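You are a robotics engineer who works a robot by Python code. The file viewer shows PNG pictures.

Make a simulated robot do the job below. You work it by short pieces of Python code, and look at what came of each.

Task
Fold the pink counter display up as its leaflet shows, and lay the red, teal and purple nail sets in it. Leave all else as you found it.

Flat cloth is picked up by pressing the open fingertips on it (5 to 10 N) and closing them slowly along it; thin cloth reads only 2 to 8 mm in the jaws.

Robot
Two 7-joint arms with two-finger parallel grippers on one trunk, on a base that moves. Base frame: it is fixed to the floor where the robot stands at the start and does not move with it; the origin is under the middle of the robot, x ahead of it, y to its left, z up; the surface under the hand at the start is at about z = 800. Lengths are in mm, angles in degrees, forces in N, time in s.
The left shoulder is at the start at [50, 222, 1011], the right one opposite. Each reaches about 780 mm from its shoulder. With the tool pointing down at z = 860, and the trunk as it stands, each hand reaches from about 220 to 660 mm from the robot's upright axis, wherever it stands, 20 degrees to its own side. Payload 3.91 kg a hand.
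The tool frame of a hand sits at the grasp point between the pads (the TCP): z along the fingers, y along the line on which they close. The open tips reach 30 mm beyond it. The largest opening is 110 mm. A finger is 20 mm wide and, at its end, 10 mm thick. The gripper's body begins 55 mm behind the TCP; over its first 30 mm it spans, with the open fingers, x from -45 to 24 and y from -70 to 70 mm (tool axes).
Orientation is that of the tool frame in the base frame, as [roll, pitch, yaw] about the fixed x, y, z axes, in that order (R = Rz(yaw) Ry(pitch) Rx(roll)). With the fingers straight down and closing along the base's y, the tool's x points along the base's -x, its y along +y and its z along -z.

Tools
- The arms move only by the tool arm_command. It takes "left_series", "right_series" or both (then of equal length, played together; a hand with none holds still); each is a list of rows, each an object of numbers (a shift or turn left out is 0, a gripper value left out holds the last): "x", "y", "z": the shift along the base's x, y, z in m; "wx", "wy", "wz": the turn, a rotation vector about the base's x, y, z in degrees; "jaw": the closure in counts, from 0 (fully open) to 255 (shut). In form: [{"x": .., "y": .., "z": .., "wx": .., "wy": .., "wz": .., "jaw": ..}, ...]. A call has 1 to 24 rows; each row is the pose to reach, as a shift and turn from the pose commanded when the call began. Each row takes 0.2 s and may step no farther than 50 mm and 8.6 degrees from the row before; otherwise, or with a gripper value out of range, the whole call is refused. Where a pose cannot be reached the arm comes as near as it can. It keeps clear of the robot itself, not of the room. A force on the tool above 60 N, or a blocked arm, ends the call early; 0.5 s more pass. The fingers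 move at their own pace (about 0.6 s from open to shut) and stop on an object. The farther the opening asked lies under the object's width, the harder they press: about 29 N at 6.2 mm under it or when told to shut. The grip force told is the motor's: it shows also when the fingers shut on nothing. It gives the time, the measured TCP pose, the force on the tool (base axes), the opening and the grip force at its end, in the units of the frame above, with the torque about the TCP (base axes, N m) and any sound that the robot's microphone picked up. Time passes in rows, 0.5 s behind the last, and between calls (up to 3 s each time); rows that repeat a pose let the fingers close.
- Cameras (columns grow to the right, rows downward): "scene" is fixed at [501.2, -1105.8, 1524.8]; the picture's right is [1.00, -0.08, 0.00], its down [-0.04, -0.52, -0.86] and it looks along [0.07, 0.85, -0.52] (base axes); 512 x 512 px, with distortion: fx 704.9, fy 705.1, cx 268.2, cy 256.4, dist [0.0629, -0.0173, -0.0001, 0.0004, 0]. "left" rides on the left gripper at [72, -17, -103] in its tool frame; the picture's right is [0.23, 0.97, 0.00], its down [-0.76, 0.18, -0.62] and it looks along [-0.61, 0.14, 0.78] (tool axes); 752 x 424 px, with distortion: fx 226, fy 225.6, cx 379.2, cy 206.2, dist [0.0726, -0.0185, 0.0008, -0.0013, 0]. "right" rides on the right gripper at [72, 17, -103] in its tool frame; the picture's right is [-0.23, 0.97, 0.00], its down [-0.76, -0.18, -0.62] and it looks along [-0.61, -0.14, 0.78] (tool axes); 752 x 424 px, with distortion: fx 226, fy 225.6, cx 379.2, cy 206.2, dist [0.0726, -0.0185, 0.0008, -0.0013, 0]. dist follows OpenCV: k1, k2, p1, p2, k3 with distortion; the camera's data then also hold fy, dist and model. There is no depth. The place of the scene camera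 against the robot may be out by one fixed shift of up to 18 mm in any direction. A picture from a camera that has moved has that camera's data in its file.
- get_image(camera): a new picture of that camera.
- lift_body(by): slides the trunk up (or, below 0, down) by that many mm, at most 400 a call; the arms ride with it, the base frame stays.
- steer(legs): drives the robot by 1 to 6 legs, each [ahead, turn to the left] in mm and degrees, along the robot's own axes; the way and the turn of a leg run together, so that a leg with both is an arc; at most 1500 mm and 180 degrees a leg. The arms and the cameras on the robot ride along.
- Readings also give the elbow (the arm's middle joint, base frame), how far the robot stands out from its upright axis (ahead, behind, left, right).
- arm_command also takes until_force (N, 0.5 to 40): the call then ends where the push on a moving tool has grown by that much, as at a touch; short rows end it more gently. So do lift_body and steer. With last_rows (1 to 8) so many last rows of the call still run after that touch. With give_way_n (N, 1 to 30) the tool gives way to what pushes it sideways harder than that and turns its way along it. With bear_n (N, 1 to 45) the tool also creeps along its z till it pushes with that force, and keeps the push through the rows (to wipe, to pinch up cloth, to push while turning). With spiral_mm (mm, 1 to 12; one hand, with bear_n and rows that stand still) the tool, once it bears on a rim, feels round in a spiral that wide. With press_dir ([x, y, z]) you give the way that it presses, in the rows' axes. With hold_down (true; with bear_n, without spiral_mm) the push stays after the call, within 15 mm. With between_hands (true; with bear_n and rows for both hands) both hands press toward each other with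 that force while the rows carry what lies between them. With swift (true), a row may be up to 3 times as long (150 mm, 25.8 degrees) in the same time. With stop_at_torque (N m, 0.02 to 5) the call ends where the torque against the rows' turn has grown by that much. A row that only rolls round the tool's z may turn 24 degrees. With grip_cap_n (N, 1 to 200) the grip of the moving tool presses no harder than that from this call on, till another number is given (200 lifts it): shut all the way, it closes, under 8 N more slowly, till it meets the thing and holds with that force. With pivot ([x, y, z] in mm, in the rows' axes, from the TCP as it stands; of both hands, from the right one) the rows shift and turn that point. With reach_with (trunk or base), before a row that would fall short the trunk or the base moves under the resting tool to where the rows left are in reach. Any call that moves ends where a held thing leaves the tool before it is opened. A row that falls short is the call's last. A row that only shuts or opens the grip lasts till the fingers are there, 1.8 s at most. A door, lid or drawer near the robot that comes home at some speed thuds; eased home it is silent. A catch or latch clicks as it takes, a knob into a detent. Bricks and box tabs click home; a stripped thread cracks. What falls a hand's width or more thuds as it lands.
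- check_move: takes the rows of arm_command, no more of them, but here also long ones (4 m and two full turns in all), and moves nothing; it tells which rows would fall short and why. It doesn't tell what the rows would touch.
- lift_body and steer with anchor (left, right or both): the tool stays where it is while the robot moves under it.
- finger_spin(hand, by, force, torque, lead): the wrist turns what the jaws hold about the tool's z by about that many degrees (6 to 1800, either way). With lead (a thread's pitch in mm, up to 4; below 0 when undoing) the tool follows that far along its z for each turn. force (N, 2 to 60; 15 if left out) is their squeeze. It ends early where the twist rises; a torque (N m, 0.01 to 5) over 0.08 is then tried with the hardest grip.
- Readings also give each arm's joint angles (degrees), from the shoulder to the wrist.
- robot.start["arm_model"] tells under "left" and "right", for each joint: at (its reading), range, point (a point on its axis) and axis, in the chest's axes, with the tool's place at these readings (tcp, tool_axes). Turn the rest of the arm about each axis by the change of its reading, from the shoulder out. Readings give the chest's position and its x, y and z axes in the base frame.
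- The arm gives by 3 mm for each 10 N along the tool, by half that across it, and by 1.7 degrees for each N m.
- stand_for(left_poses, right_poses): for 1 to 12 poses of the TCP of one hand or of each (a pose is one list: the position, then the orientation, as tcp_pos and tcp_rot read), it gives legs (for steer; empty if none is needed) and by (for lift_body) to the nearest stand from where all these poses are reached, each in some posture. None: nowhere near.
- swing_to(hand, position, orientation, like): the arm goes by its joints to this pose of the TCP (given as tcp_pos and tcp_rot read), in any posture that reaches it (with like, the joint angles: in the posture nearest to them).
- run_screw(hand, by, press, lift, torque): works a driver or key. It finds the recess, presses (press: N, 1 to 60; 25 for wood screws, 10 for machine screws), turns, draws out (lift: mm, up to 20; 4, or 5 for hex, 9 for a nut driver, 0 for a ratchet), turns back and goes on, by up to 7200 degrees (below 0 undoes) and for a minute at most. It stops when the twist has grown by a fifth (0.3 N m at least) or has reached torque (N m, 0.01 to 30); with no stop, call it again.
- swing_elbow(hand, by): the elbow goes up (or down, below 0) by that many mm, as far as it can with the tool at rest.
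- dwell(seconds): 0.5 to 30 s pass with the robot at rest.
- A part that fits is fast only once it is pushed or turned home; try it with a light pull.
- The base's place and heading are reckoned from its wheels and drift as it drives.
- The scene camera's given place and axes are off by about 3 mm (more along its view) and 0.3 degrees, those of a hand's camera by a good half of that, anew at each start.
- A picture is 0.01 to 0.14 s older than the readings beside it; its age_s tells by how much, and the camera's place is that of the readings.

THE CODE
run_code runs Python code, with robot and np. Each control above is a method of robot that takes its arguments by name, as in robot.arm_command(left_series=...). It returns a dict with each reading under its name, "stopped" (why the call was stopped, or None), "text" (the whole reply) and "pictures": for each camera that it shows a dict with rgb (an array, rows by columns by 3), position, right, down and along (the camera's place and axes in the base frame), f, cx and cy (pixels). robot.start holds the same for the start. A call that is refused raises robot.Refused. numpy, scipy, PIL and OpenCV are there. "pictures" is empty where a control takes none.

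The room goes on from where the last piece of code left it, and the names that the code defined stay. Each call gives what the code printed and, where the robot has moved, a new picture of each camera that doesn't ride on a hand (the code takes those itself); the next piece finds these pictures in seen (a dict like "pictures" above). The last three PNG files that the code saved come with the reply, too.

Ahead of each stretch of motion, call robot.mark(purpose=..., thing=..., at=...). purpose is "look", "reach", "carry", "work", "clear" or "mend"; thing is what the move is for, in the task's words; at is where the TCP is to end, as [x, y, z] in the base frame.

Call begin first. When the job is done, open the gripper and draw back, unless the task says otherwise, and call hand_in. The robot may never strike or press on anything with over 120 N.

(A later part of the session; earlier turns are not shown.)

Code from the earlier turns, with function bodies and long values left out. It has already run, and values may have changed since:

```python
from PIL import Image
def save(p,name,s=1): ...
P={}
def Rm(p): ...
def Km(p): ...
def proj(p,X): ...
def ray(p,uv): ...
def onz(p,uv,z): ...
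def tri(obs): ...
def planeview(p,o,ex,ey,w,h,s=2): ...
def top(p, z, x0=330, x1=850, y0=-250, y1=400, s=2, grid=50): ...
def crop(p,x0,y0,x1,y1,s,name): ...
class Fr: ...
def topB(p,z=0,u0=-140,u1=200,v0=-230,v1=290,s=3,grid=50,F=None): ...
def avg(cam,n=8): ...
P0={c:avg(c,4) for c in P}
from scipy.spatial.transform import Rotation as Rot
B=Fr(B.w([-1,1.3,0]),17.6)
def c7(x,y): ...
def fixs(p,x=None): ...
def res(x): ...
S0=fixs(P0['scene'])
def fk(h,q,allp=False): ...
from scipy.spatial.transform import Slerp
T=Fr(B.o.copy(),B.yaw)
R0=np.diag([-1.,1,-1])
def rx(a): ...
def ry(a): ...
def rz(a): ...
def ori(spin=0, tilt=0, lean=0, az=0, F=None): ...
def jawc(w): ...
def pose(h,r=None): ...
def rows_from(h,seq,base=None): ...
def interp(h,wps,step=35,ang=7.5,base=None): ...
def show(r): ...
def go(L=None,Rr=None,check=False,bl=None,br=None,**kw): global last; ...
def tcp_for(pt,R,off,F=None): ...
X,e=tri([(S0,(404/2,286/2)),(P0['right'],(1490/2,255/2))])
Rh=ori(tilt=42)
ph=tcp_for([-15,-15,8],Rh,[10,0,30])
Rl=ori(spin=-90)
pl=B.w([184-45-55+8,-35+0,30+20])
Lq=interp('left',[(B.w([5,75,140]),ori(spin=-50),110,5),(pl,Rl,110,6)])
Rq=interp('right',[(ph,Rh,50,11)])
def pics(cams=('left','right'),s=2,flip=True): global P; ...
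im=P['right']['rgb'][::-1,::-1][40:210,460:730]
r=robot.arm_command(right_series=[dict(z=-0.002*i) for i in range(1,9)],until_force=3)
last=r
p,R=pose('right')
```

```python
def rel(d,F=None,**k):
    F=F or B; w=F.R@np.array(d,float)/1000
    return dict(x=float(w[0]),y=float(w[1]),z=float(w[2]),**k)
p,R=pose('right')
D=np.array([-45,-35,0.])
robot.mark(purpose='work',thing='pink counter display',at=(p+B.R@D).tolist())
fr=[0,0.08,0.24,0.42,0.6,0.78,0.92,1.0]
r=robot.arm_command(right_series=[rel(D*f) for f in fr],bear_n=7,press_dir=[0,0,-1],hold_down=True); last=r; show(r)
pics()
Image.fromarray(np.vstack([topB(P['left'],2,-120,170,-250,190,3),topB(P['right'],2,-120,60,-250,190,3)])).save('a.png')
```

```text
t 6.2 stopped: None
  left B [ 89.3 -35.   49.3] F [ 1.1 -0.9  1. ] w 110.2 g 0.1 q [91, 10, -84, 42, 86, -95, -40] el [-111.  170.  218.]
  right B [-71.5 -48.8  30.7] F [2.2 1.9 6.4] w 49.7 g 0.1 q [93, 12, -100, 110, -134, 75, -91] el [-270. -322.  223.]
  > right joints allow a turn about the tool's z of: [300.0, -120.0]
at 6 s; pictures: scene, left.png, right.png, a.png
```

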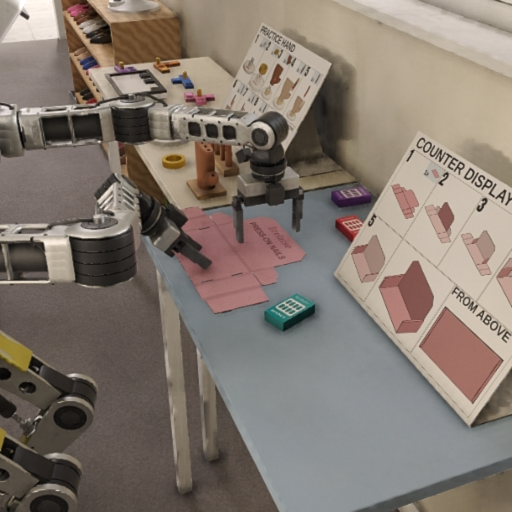

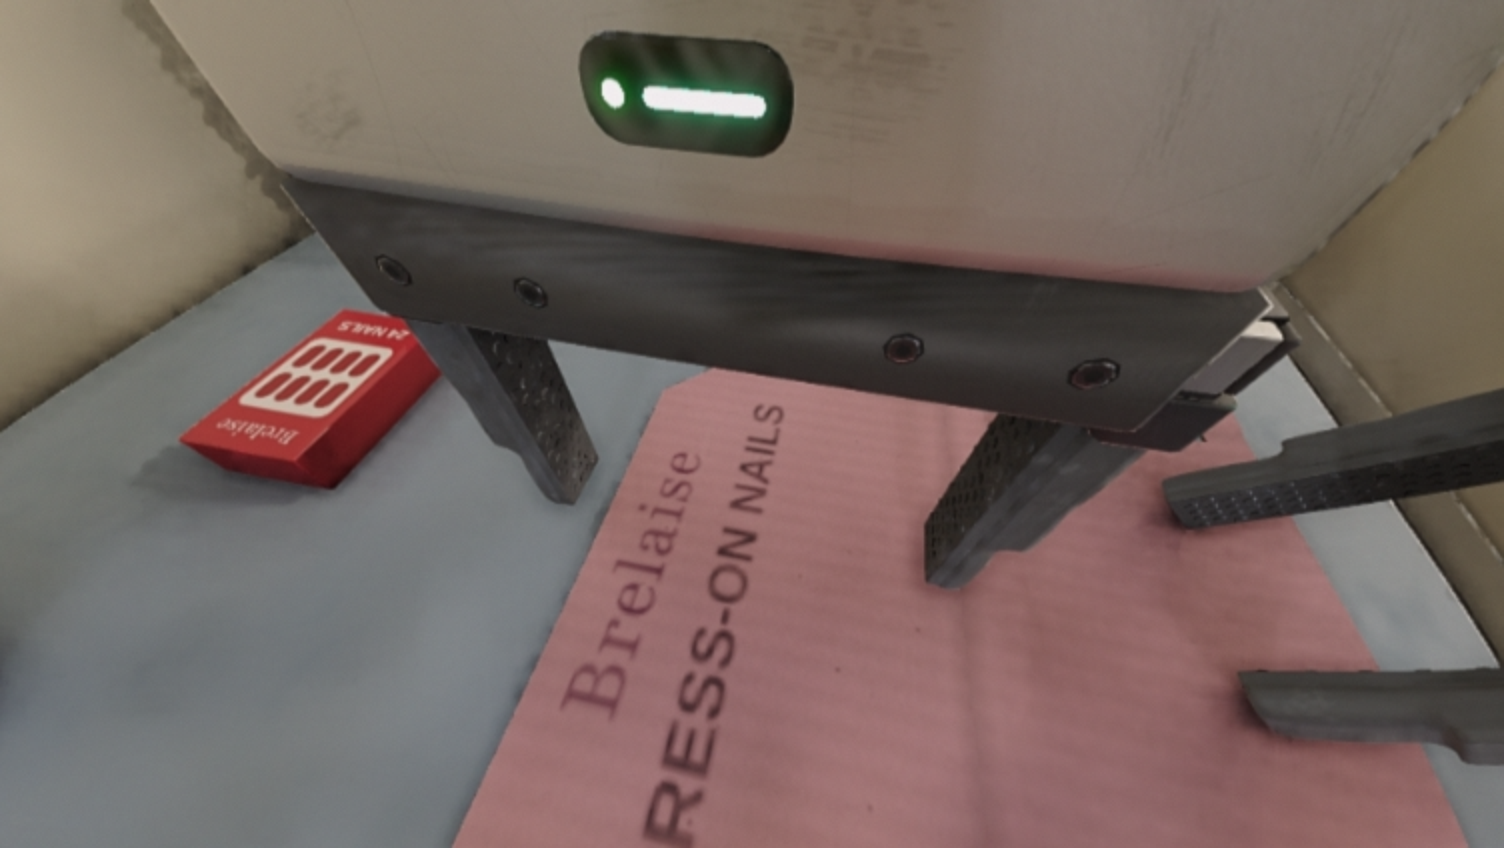

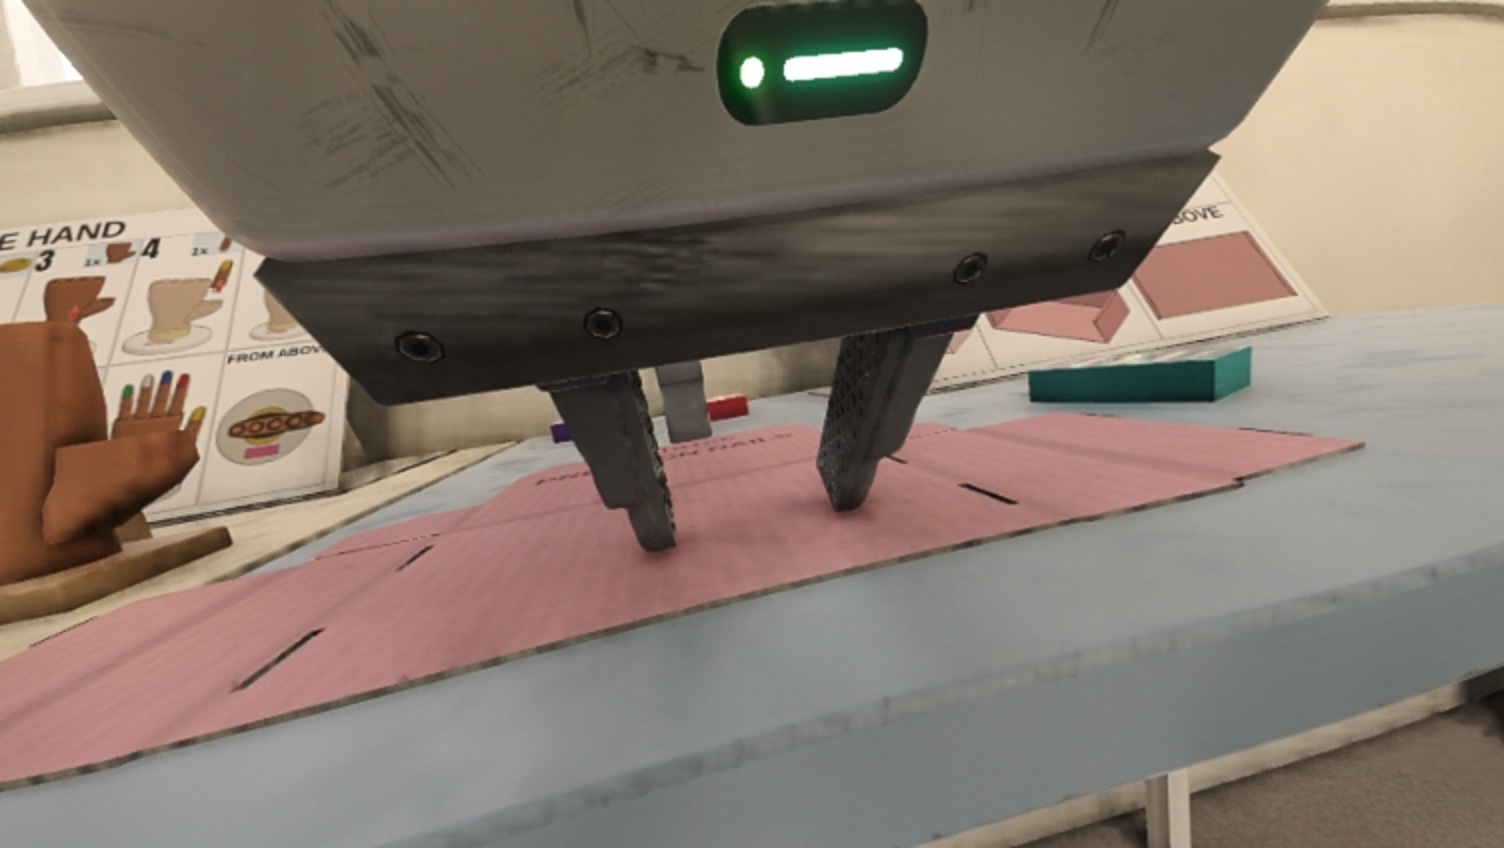

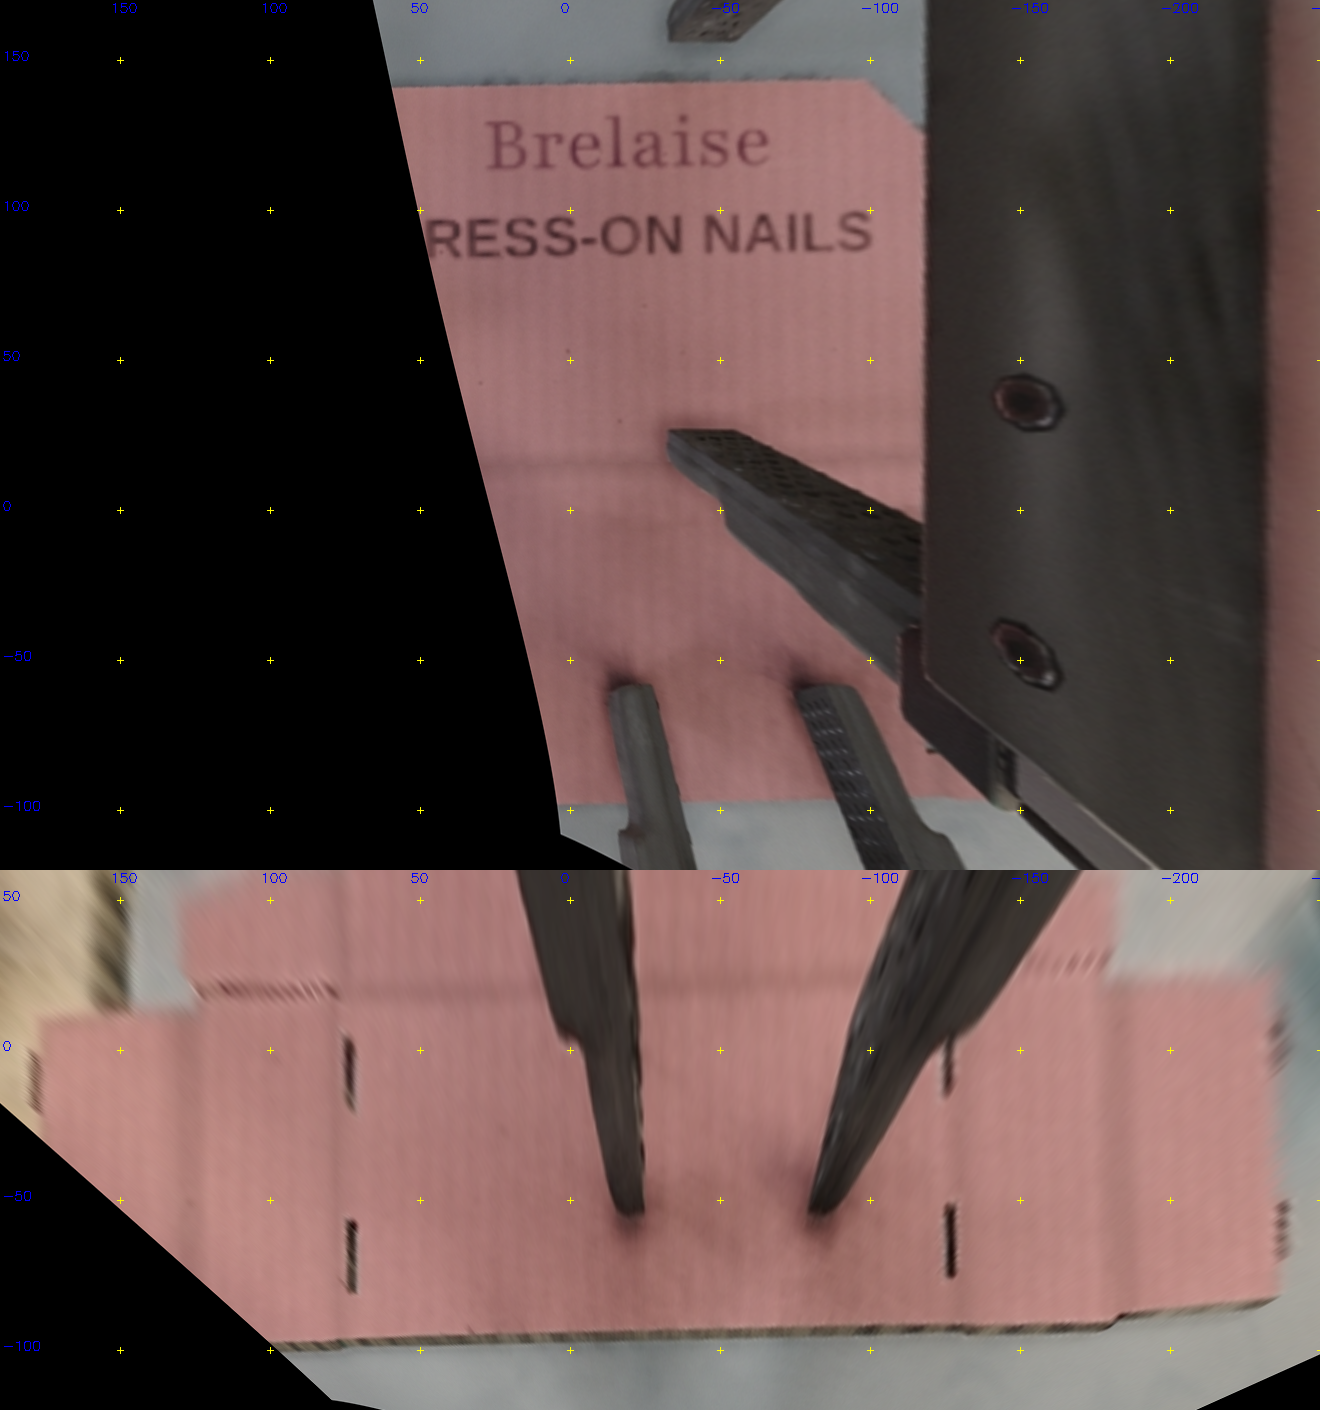

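```python
P2=dict(P)
B=Fr(T.w([-40,-25,0]),18.8)
p,R=pose('right')
robot.mark(purpose='work',thing='pink counter display',at=p.tolist())
r=robot.arm_command(right_series=[dict(z=0)]*2,bear_n=15,press_dir=[0,0,-1],hold_down=True); last=r; show(r)
Rl=ori(spin=-90,tilt=-3)
FAR=[0,57,30]
pl=tcp_for([187.5,-11,4],Rl,FAR)
robot.mark(purpose='reach',thing='back panel of the pink counter display',at=(pl+[0,0,-4]).tolist())
go(interp('left',[(pl,Rl,None,3)]))
r=robot.arm_command(left_series=[dict(z=-0.001*i) for i in range(1,10)],until_force=3); last=r; show(r)
p,R=pose('left'); print(B.l(p+R@FAR), r['left_torque'])
pics()
```

```text
t 6.9 stopped: None
  left B [128.7 -12.8  49.7] F [ 0.2 -0.4 -0.3] w 110.2 g 0.0 q [91, 10, -84, 42, 86, -95, -40] el [-66. 195. 219.]
  right B [-32.2 -23.2  30.4] F [ 2.   1.3 14.3] w 49.7 g 0.0 q [93, 12, -101, 110, -134, 75, -90] el [-239. -296.  224.]
  > left_mean force: [-0.07, -0.11, 0.01]
  > right_mean force: [1.79, 1.56, 11.0]
  > right joints allow a turn about the tool's z of: [300.0, -120.0]
t 8.5 stopped: None
  left B [132.8 -12.2  36.7] F [-1.  -0.6 -0.2] w 110.2 g 0.0 q [90, 7, -84, 34, 87, -95, -44] el [-71. 179. 209.]
  right B [-32.2 -23.2  30.3] F [ 2.1  0.8 13.9] w 49.7 g 0.1 q [93, 12, -101, 110, -134, 75, -90] el [-239. -296.  224.]
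  > left joints allow a turn about the tool's z of: [120.0, -210.0]
t 10.7 stopped: stopped in row 8 (left hand): the force on the tool changed by as much as was asked; the commanded pose now lies on the row's line, as far along as the tool got
  left B [134.5 -11.3  32.9] F [ 1.  -0.9  1.4] w 110.2 g 0.2 q [90, 7, -84, 34, 87, -95, -44] el [-71. 180. 209.]
  right B [-32.2 -23.2  30.3] F [ 0.4  1.5 15.9] w 49.7 g 0.1 q [93, 12, -101, 110, -134, 75, -90] el [-239. -296.  224.]
  > left joints allow a turn about the tool's z of: [120.0, -210.0]
  > stopped in row 8 (left hand): the force on the tool changed by as much as was asked; the commanded pose now lies on the row's line, as far along as the tool got
[190.05698626 -11.3929947    0.24823606] [0.01, -0.06, -0.01]
at 11 s; pictures: scene, left.png, right.png
```

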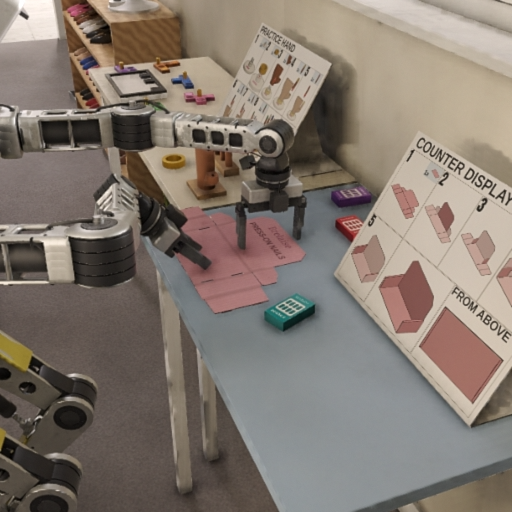

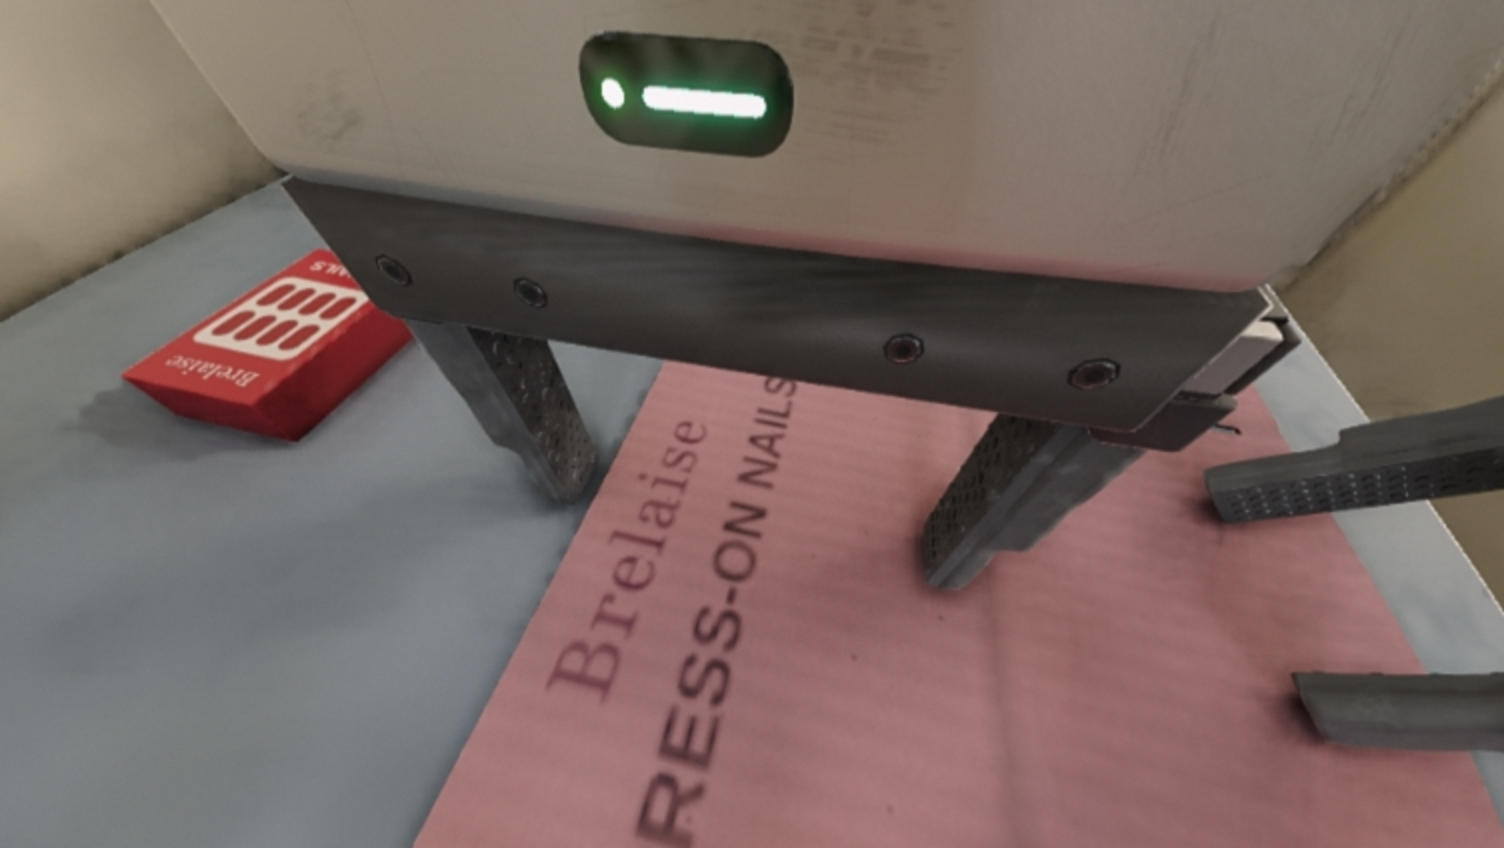

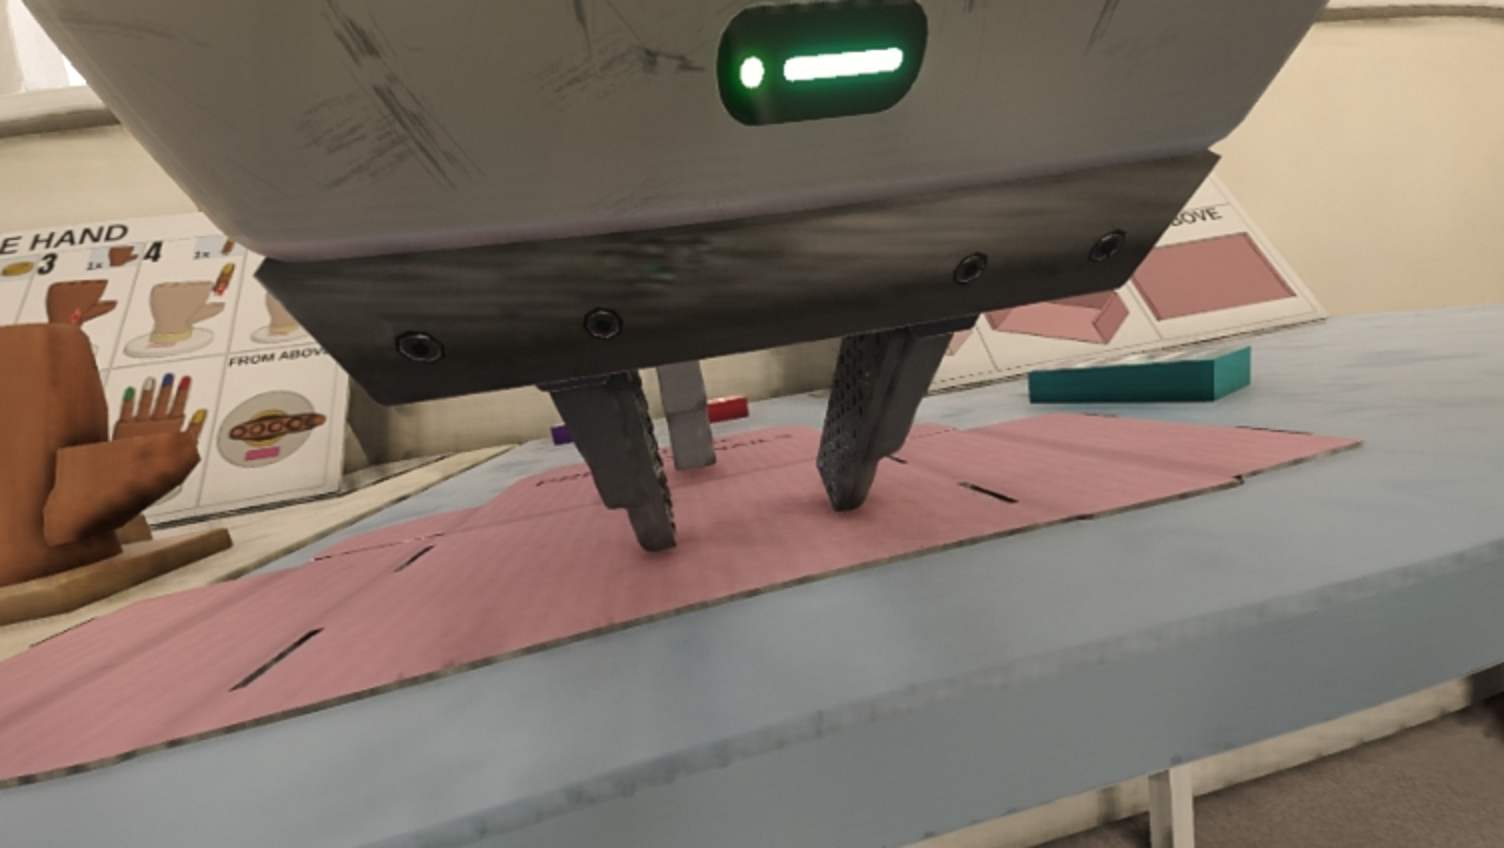

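```python
p,R=pose('left')
robot.mark(purpose='work',thing='back panel of the pink counter display',at=(p+B.R@[-7,0,0]).tolist())
r=robot.arm_command(left_series=[rel([-1.2*i,0,-0.1]) for i in range(1,11)],until_force=4); last=r; show(r)
p,R=pose('left'); print(B.l(p+R@FAR), r['left_torque'])
pics(['left'])
im=P['left']['rgb'][::-1,::-1][170:300,220:380]; Image.fromarray(im).resize((160*6,130*6),Image.BICUBIC).save('b.png')
```

```text
t 12.6 stopped: stopped in row 7 (left hand): the force on the tool changed by as much as was asked; the commanded pose now lies on the row's line, as far along as the tool got
  left B [129.3  -9.2  32.1] F [-1.   0.7  0.9] w 110.1 g 0.1 q [89, 8, -84, 38, 87, -95, -42] el [-68. 186. 209.]
  right B [-32.2 -23.2  30.3] F [ 0.1  1.6 15.8] w 49.7 g 0.1 q [93, 12, -101, 110, -134, 75, -90] el [-239. -296.  224.]
  > left joints allow a turn about the tool's z of: [130.0, -210.0]
  > stopped in row 7 (left hand): the force on the tool changed by as much as was asked; the commanded pose now lies on the row's line, as far along as the tool got
[184.85252958  -9.24732407  -0.55171421] [0.0, -0.05, 0.03]
at 13 s; pictures: scene, left.png, b.png
```

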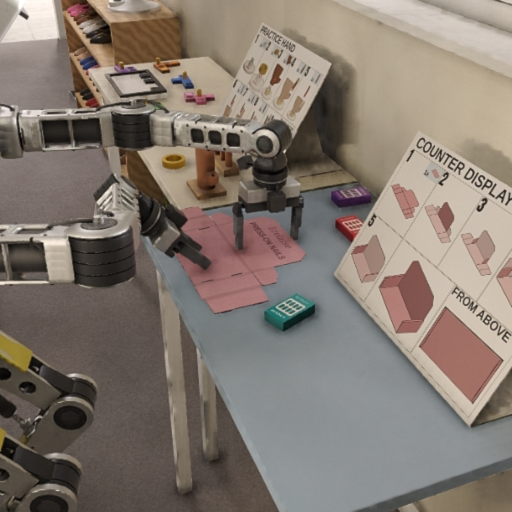

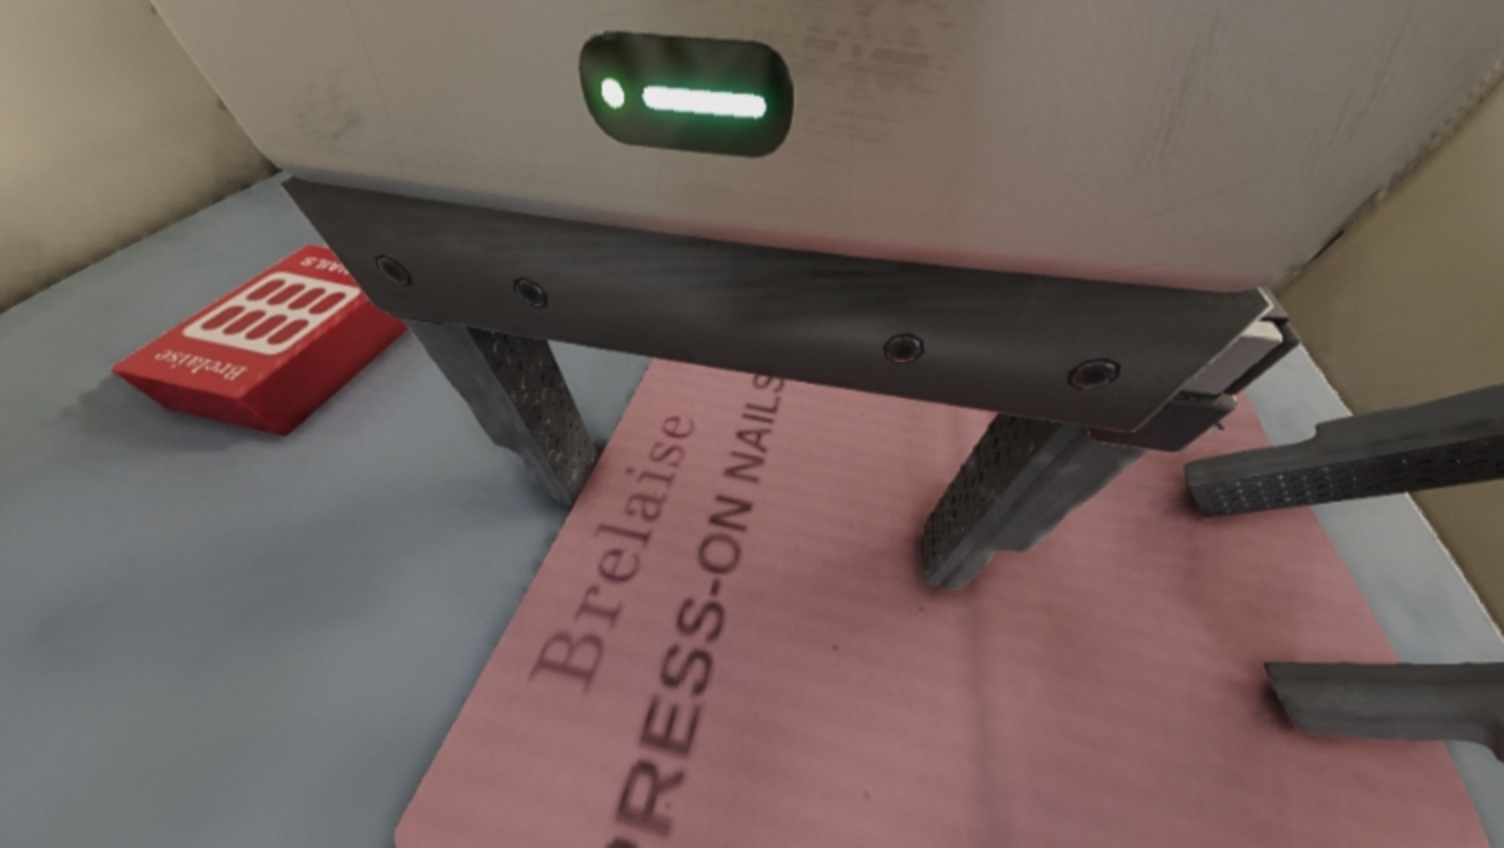

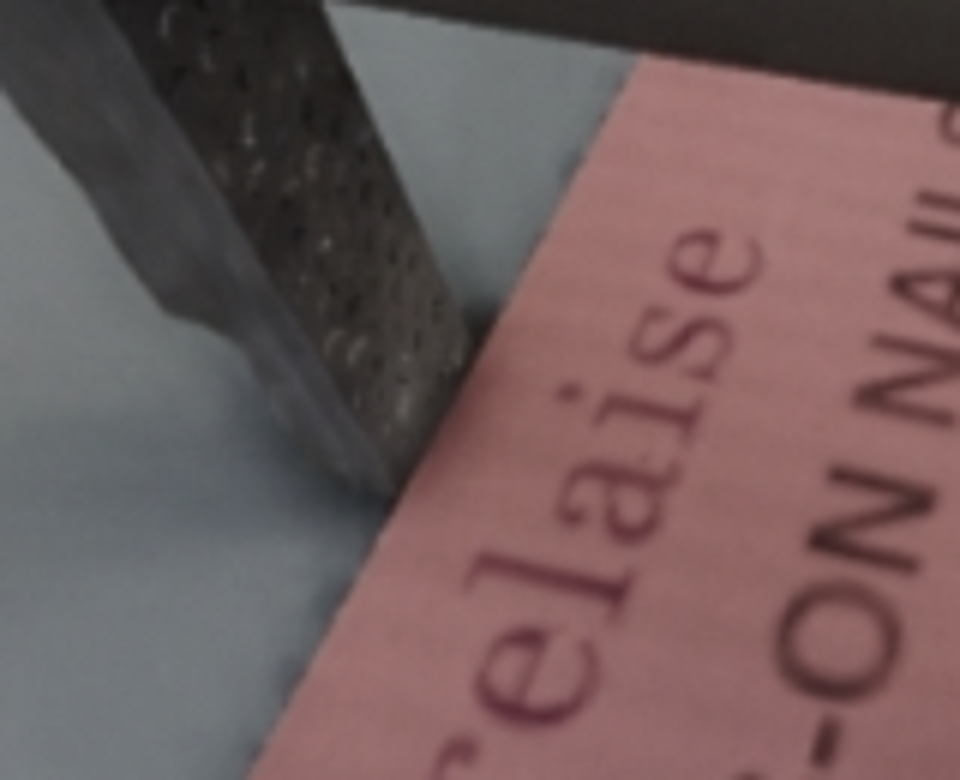

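```python
p,R=pose('left')
Lb=126.
def arc(th): a=np.radians(th); return np.array([Lb*np.cos(a),0,Lb*np.sin(a)])
ths=[0,0,0,0,0.7,2,4,7,10,14,18,22]
robot.mark(purpose='work',thing='back panel of the pink counter display',at=(p+B.R@(arc(22)-arc(0))).tolist())
r=robot.arm_command(left_series=[rel(arc(t)-arc(0)) for t in ths],bear_n=5,press_dir=(-B.R[:,0]).tolist()); last=r; show(r)
p,R=pose('left'); print(B.l(p+R@FAR), r['left_torque'])
pics(['left','right','scene'])
```

```text
t 15.7 stopped: None
  left B [111.8 -10.8  79.8] F [ 0.3 -0.4  0.5] w 110.2 g 0.0 q [93, 11, -81, 45, 88, -100, -37] el [-67. 204. 228.]
  right B [-32.3 -23.3  30.4] F [-0.1  1.2 14.6] w 49.7 g 0.1 q [93, 12, -101, 110, -134, 75, -90] el [-239. -296.  224.]
  > left joints allow a turn about the tool's z of: [130.0, -210.0]
[167.23409125 -10.87445239  47.05142888] [0.01, 0.0, -0.01]
at 16 s; pictures: scene, left.png, right.png, scene.png
```

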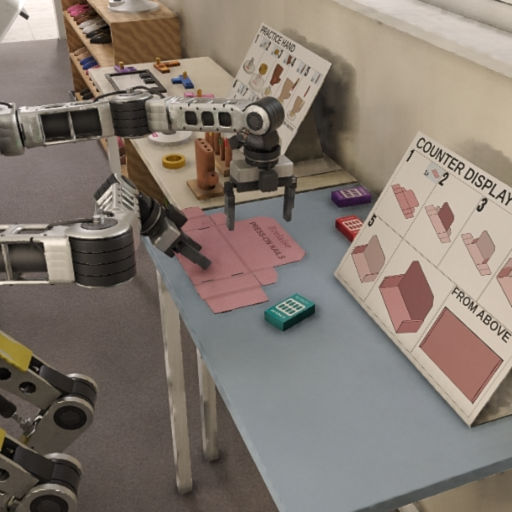

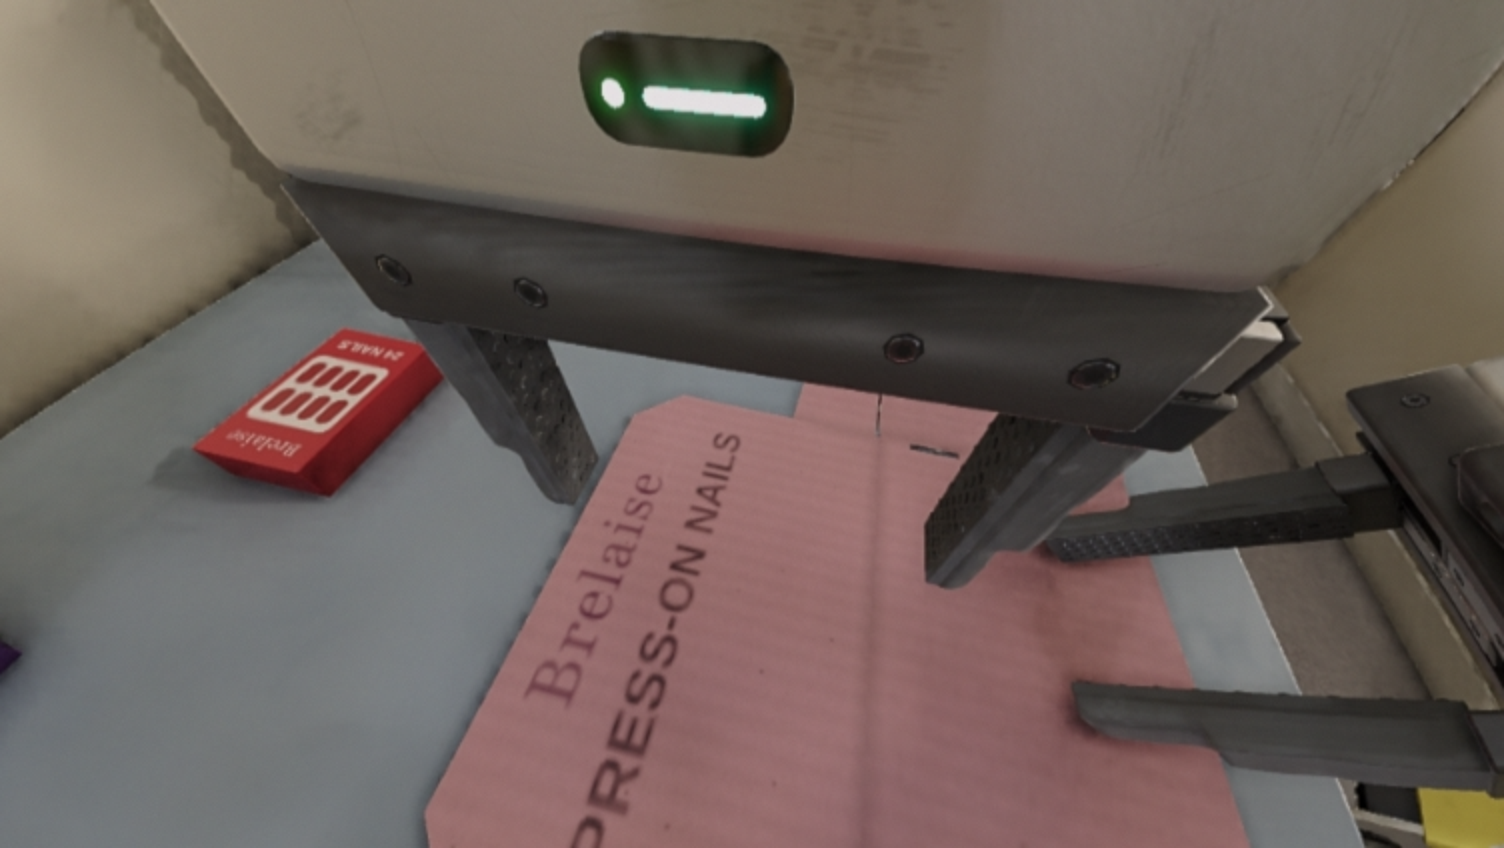

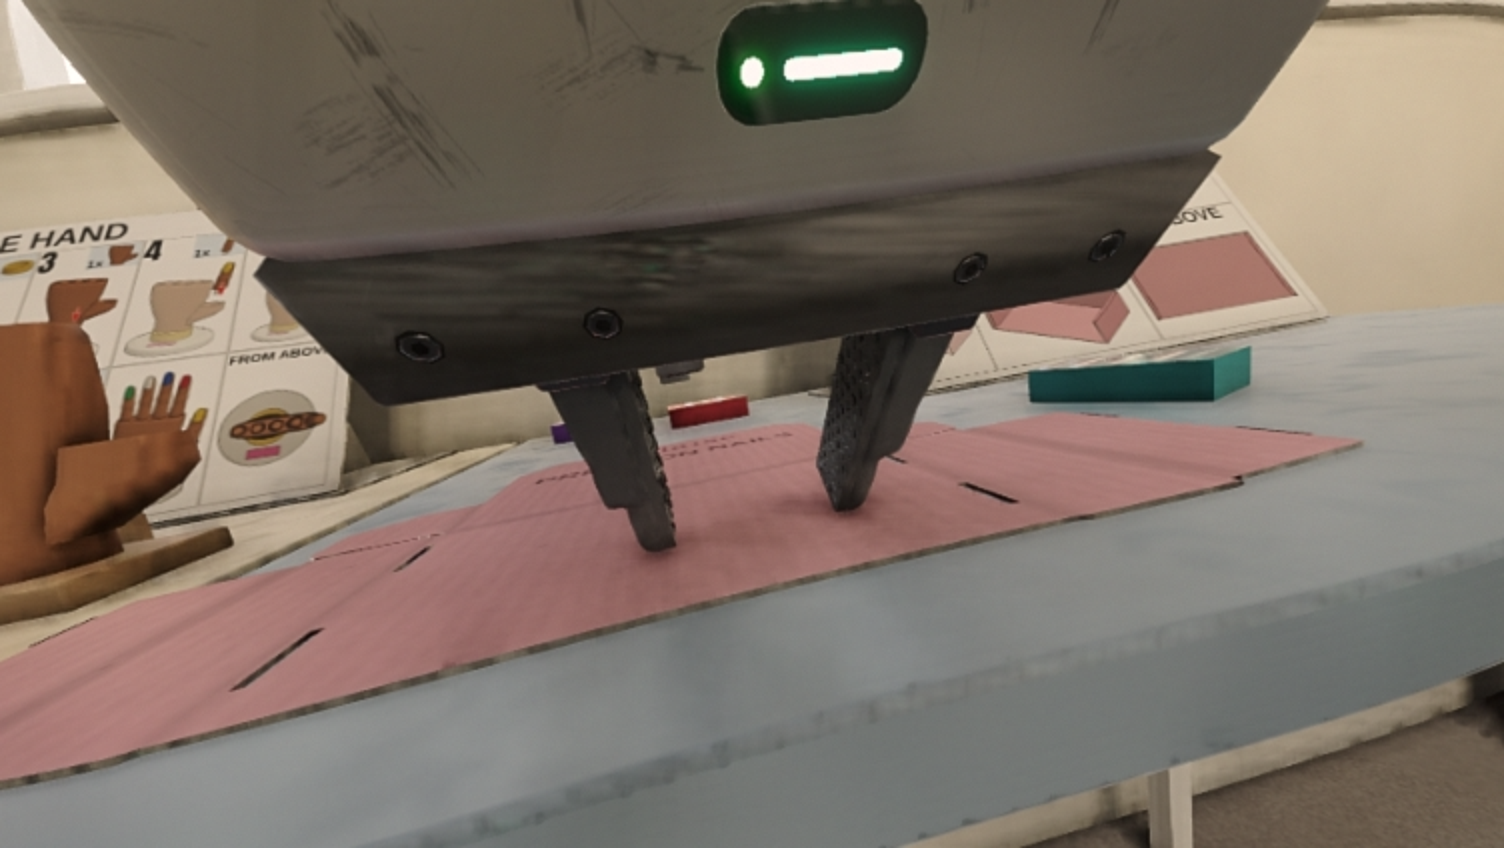

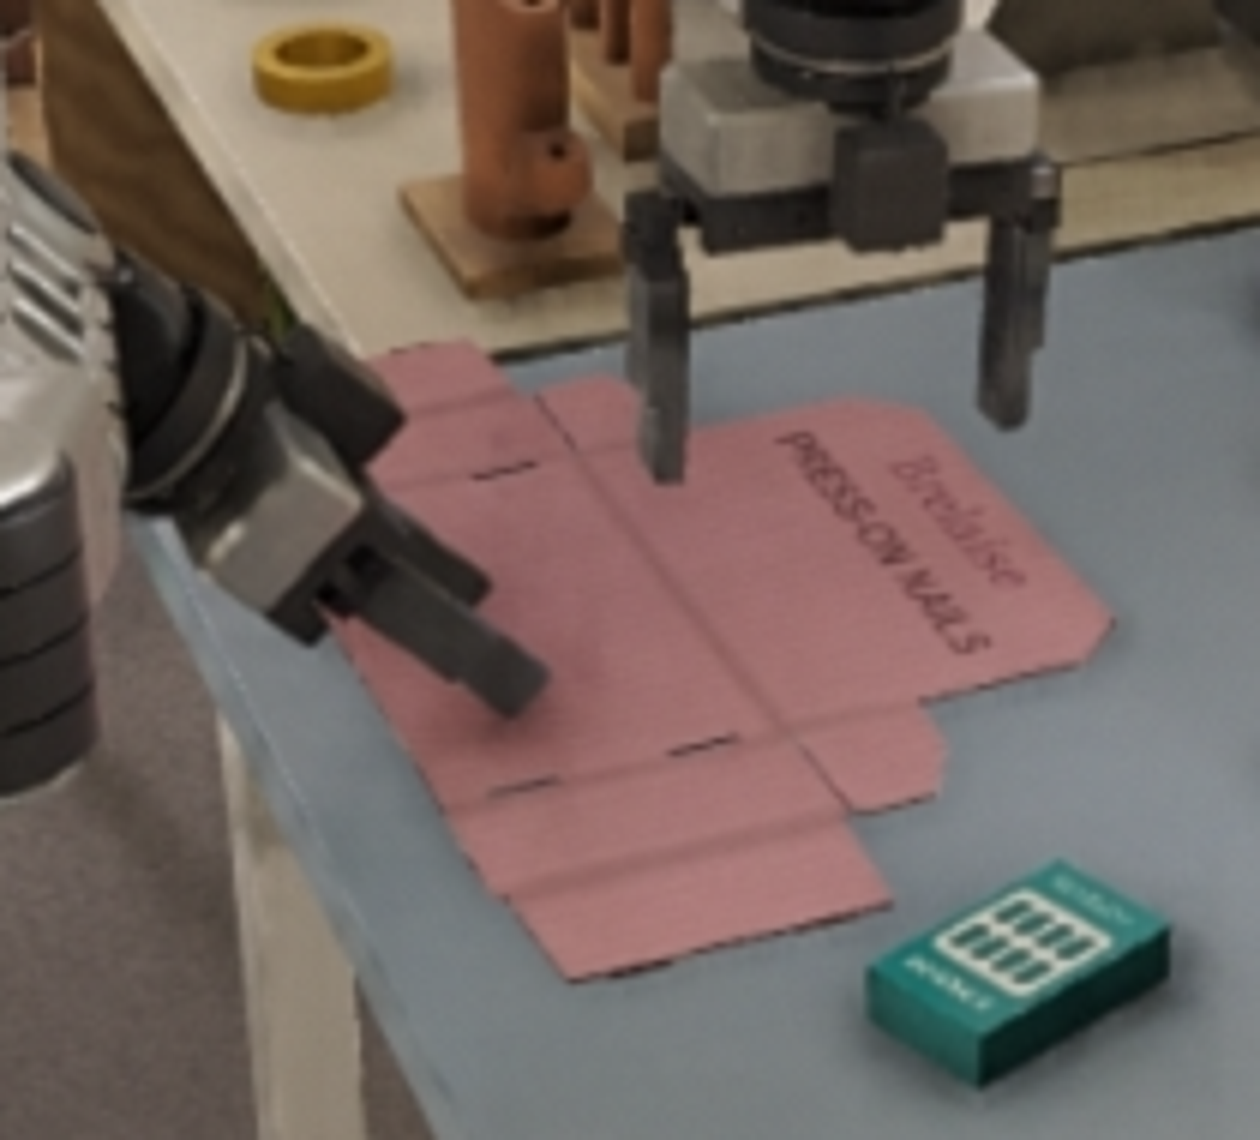

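```python
Rl=ori(spin=-90,tilt=-1.4)
pl=tcp_for([187.5,-11,2.5],Rl,FAR)
robot.mark(purpose='mend',thing='back panel of the pink counter display',at=(pl+[0,0,-3]).tolist())
go(interp('left',[(pl+[0,0,10],Rl,None,2),(pl,Rl,None,2)]))
p,R=pose('left'); print(B.l(p+R@FAR))
r=robot.arm_command(left_series=[dict(z=0)]*3,bear_n=3,press_dir=[0,0,-1]); last=r; show(r)
p,R=pose('left'); print(B.l(p+R@FAR), r['left_torque'])
pics(['left'])
im=P['left']['rgb'][::-1,::-1][170:300,220:380]; Image.fromarray(im).resize((160*6,130*6),Image.BICUBIC).save('b.png')
```

```text
t 16.8 stopped: None
  left B [132.5 -11.1  32.4] F [ 0.8  0.2 -0.2] w 110.2 g 0.0 q [89, 9, -82, 38, 84, -95, -42] el [-72. 189. 206.]
  right B [-32.3 -23.3  30.4] F [-0.3  2.  14.8] w 49.7 g 0.1 q [93, 12, -101, 110, -134, 75, -90] el [-239. -296.  224.]
  > left joints allow a turn about the tool's z of: [130.0, -210.0]
[188.5635555  -10.88650987   0.72227653]
t 17.6 stopped: None
  left B [131.6 -10.4  32.9] F [-2.1  1.2  1.3] w 109.8 g 0.0 q [88, 9, -82, 38, 84, -95, -42] el [-68. 191. 205.]
  right B [-32.4 -23.2  30.4] F [ 0.4  1.9 13.6] w 49.7 g 0.0 q [93, 12, -101, 110, -134, 75, -90] el [-239. -296.  224.]
  > left_mean force: [-0.39, -0.15, 0.61]
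  > right_mean force: [-0.47, 1.58, 13.82]
  > left joints allow a turn about the tool's z of: [130.0, -210.0]
[187.76137866 -10.1524387    1.41824215] [0.03, -0.08, 0.06]
at 18 s; pictures: scene, left.png, b.png
```

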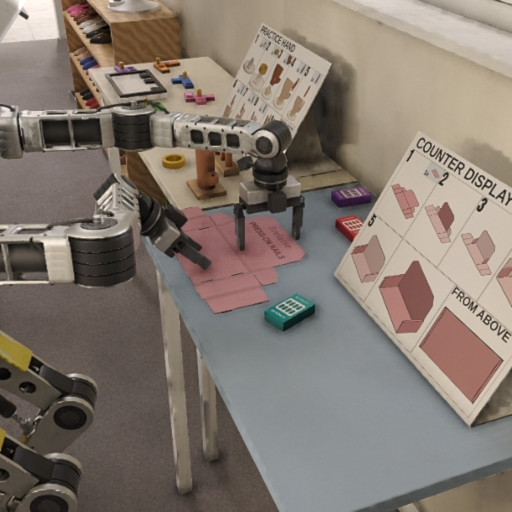

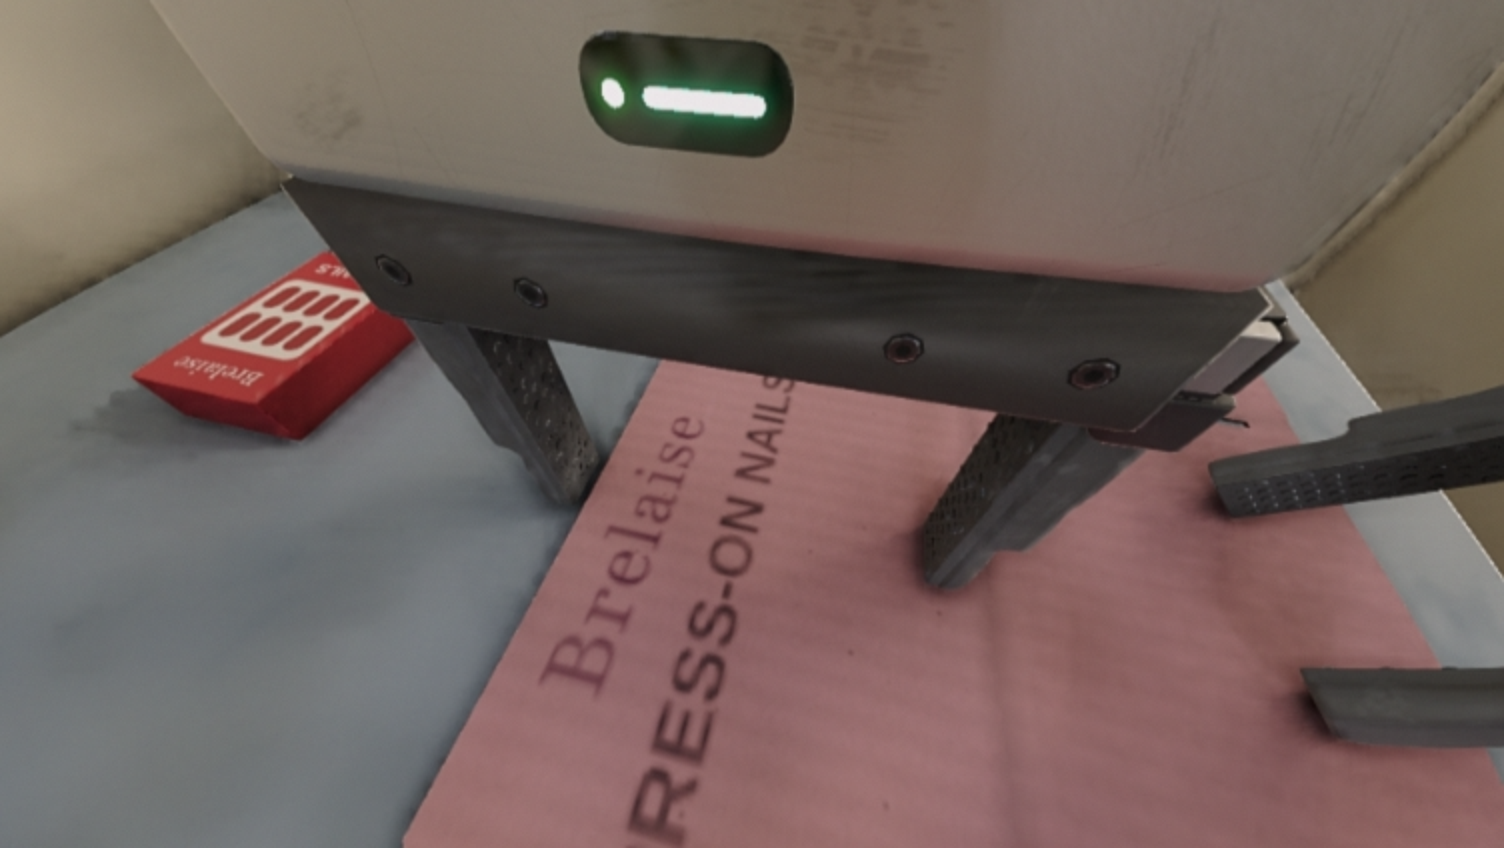

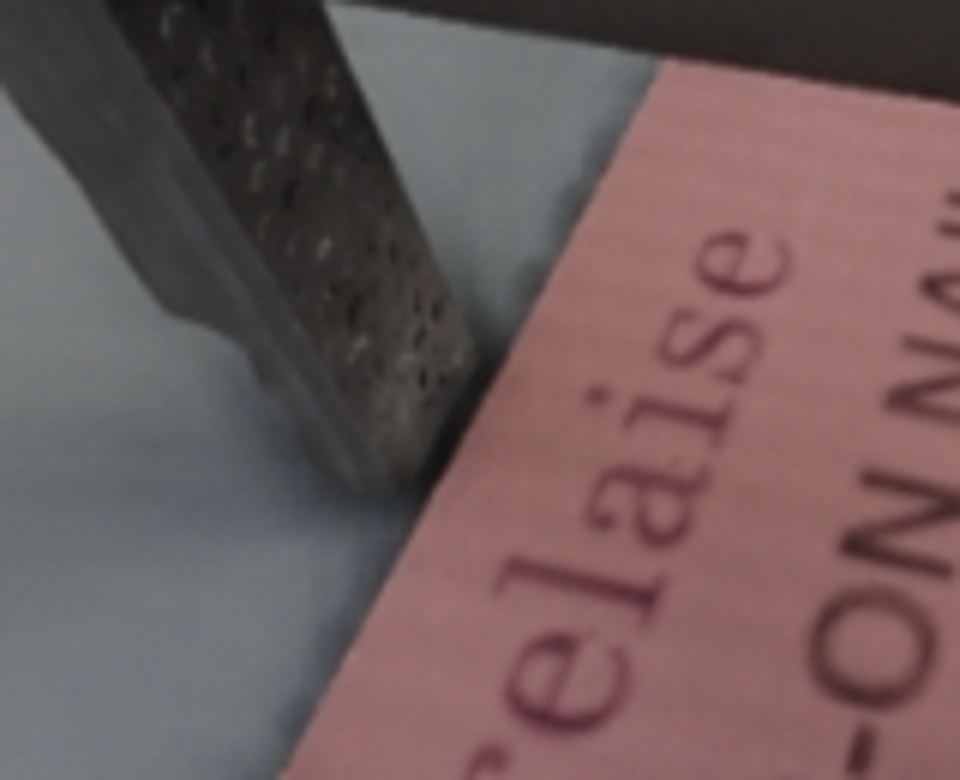

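```python
p,R=pose('left')
robot.mark(purpose='work',thing='back panel of the pink counter display',at=(p+B.R@[-3,0,0]).tolist())
r=robot.arm_command(left_series=[rel([0,0,-0.3])]*5,bear_n=8,press_dir=(-B.R[:,0]).tolist(),hold_down=True); last=r; show(r)
p,R=pose('left'); print(B.l(p+R@FAR), r['left_torque'])
pics(['left','right'])
im=P['left']['rgb'][::-1,::-1][170:300,220:380]; Image.fromarray(im).resize((160*6,130*6),Image.BICUBIC).save('b.png')
```

```text
t 19.1 stopped: None
  left B [126.7 -11.4  31.6] F [ 7.  -1.2  2.6] w 109.9 g 0.0 q [88, 10, -82, 43, 84, -94, -39] el [-65. 200. 203.]
  right B [-32.4 -23.2  30.4] F [-0.2  1.3 15.2] w 49.7 g 0.0 q [93, 12, -101, 110, -134, 75, -90] el [-239. -296.  224.]
  > left_mean force: [3.89, 0.78, 2.89]
  > right_mean force: [-0.6, 1.04, 15.71]
  > left joints allow a turn about the tool's z of: [130.0, -210.0]
[183.2117022  -11.13057929   0.70843099] [0.0, -0.2, -0.06]
at 19 s; pictures: scene, left.png, right.png, b.png
```

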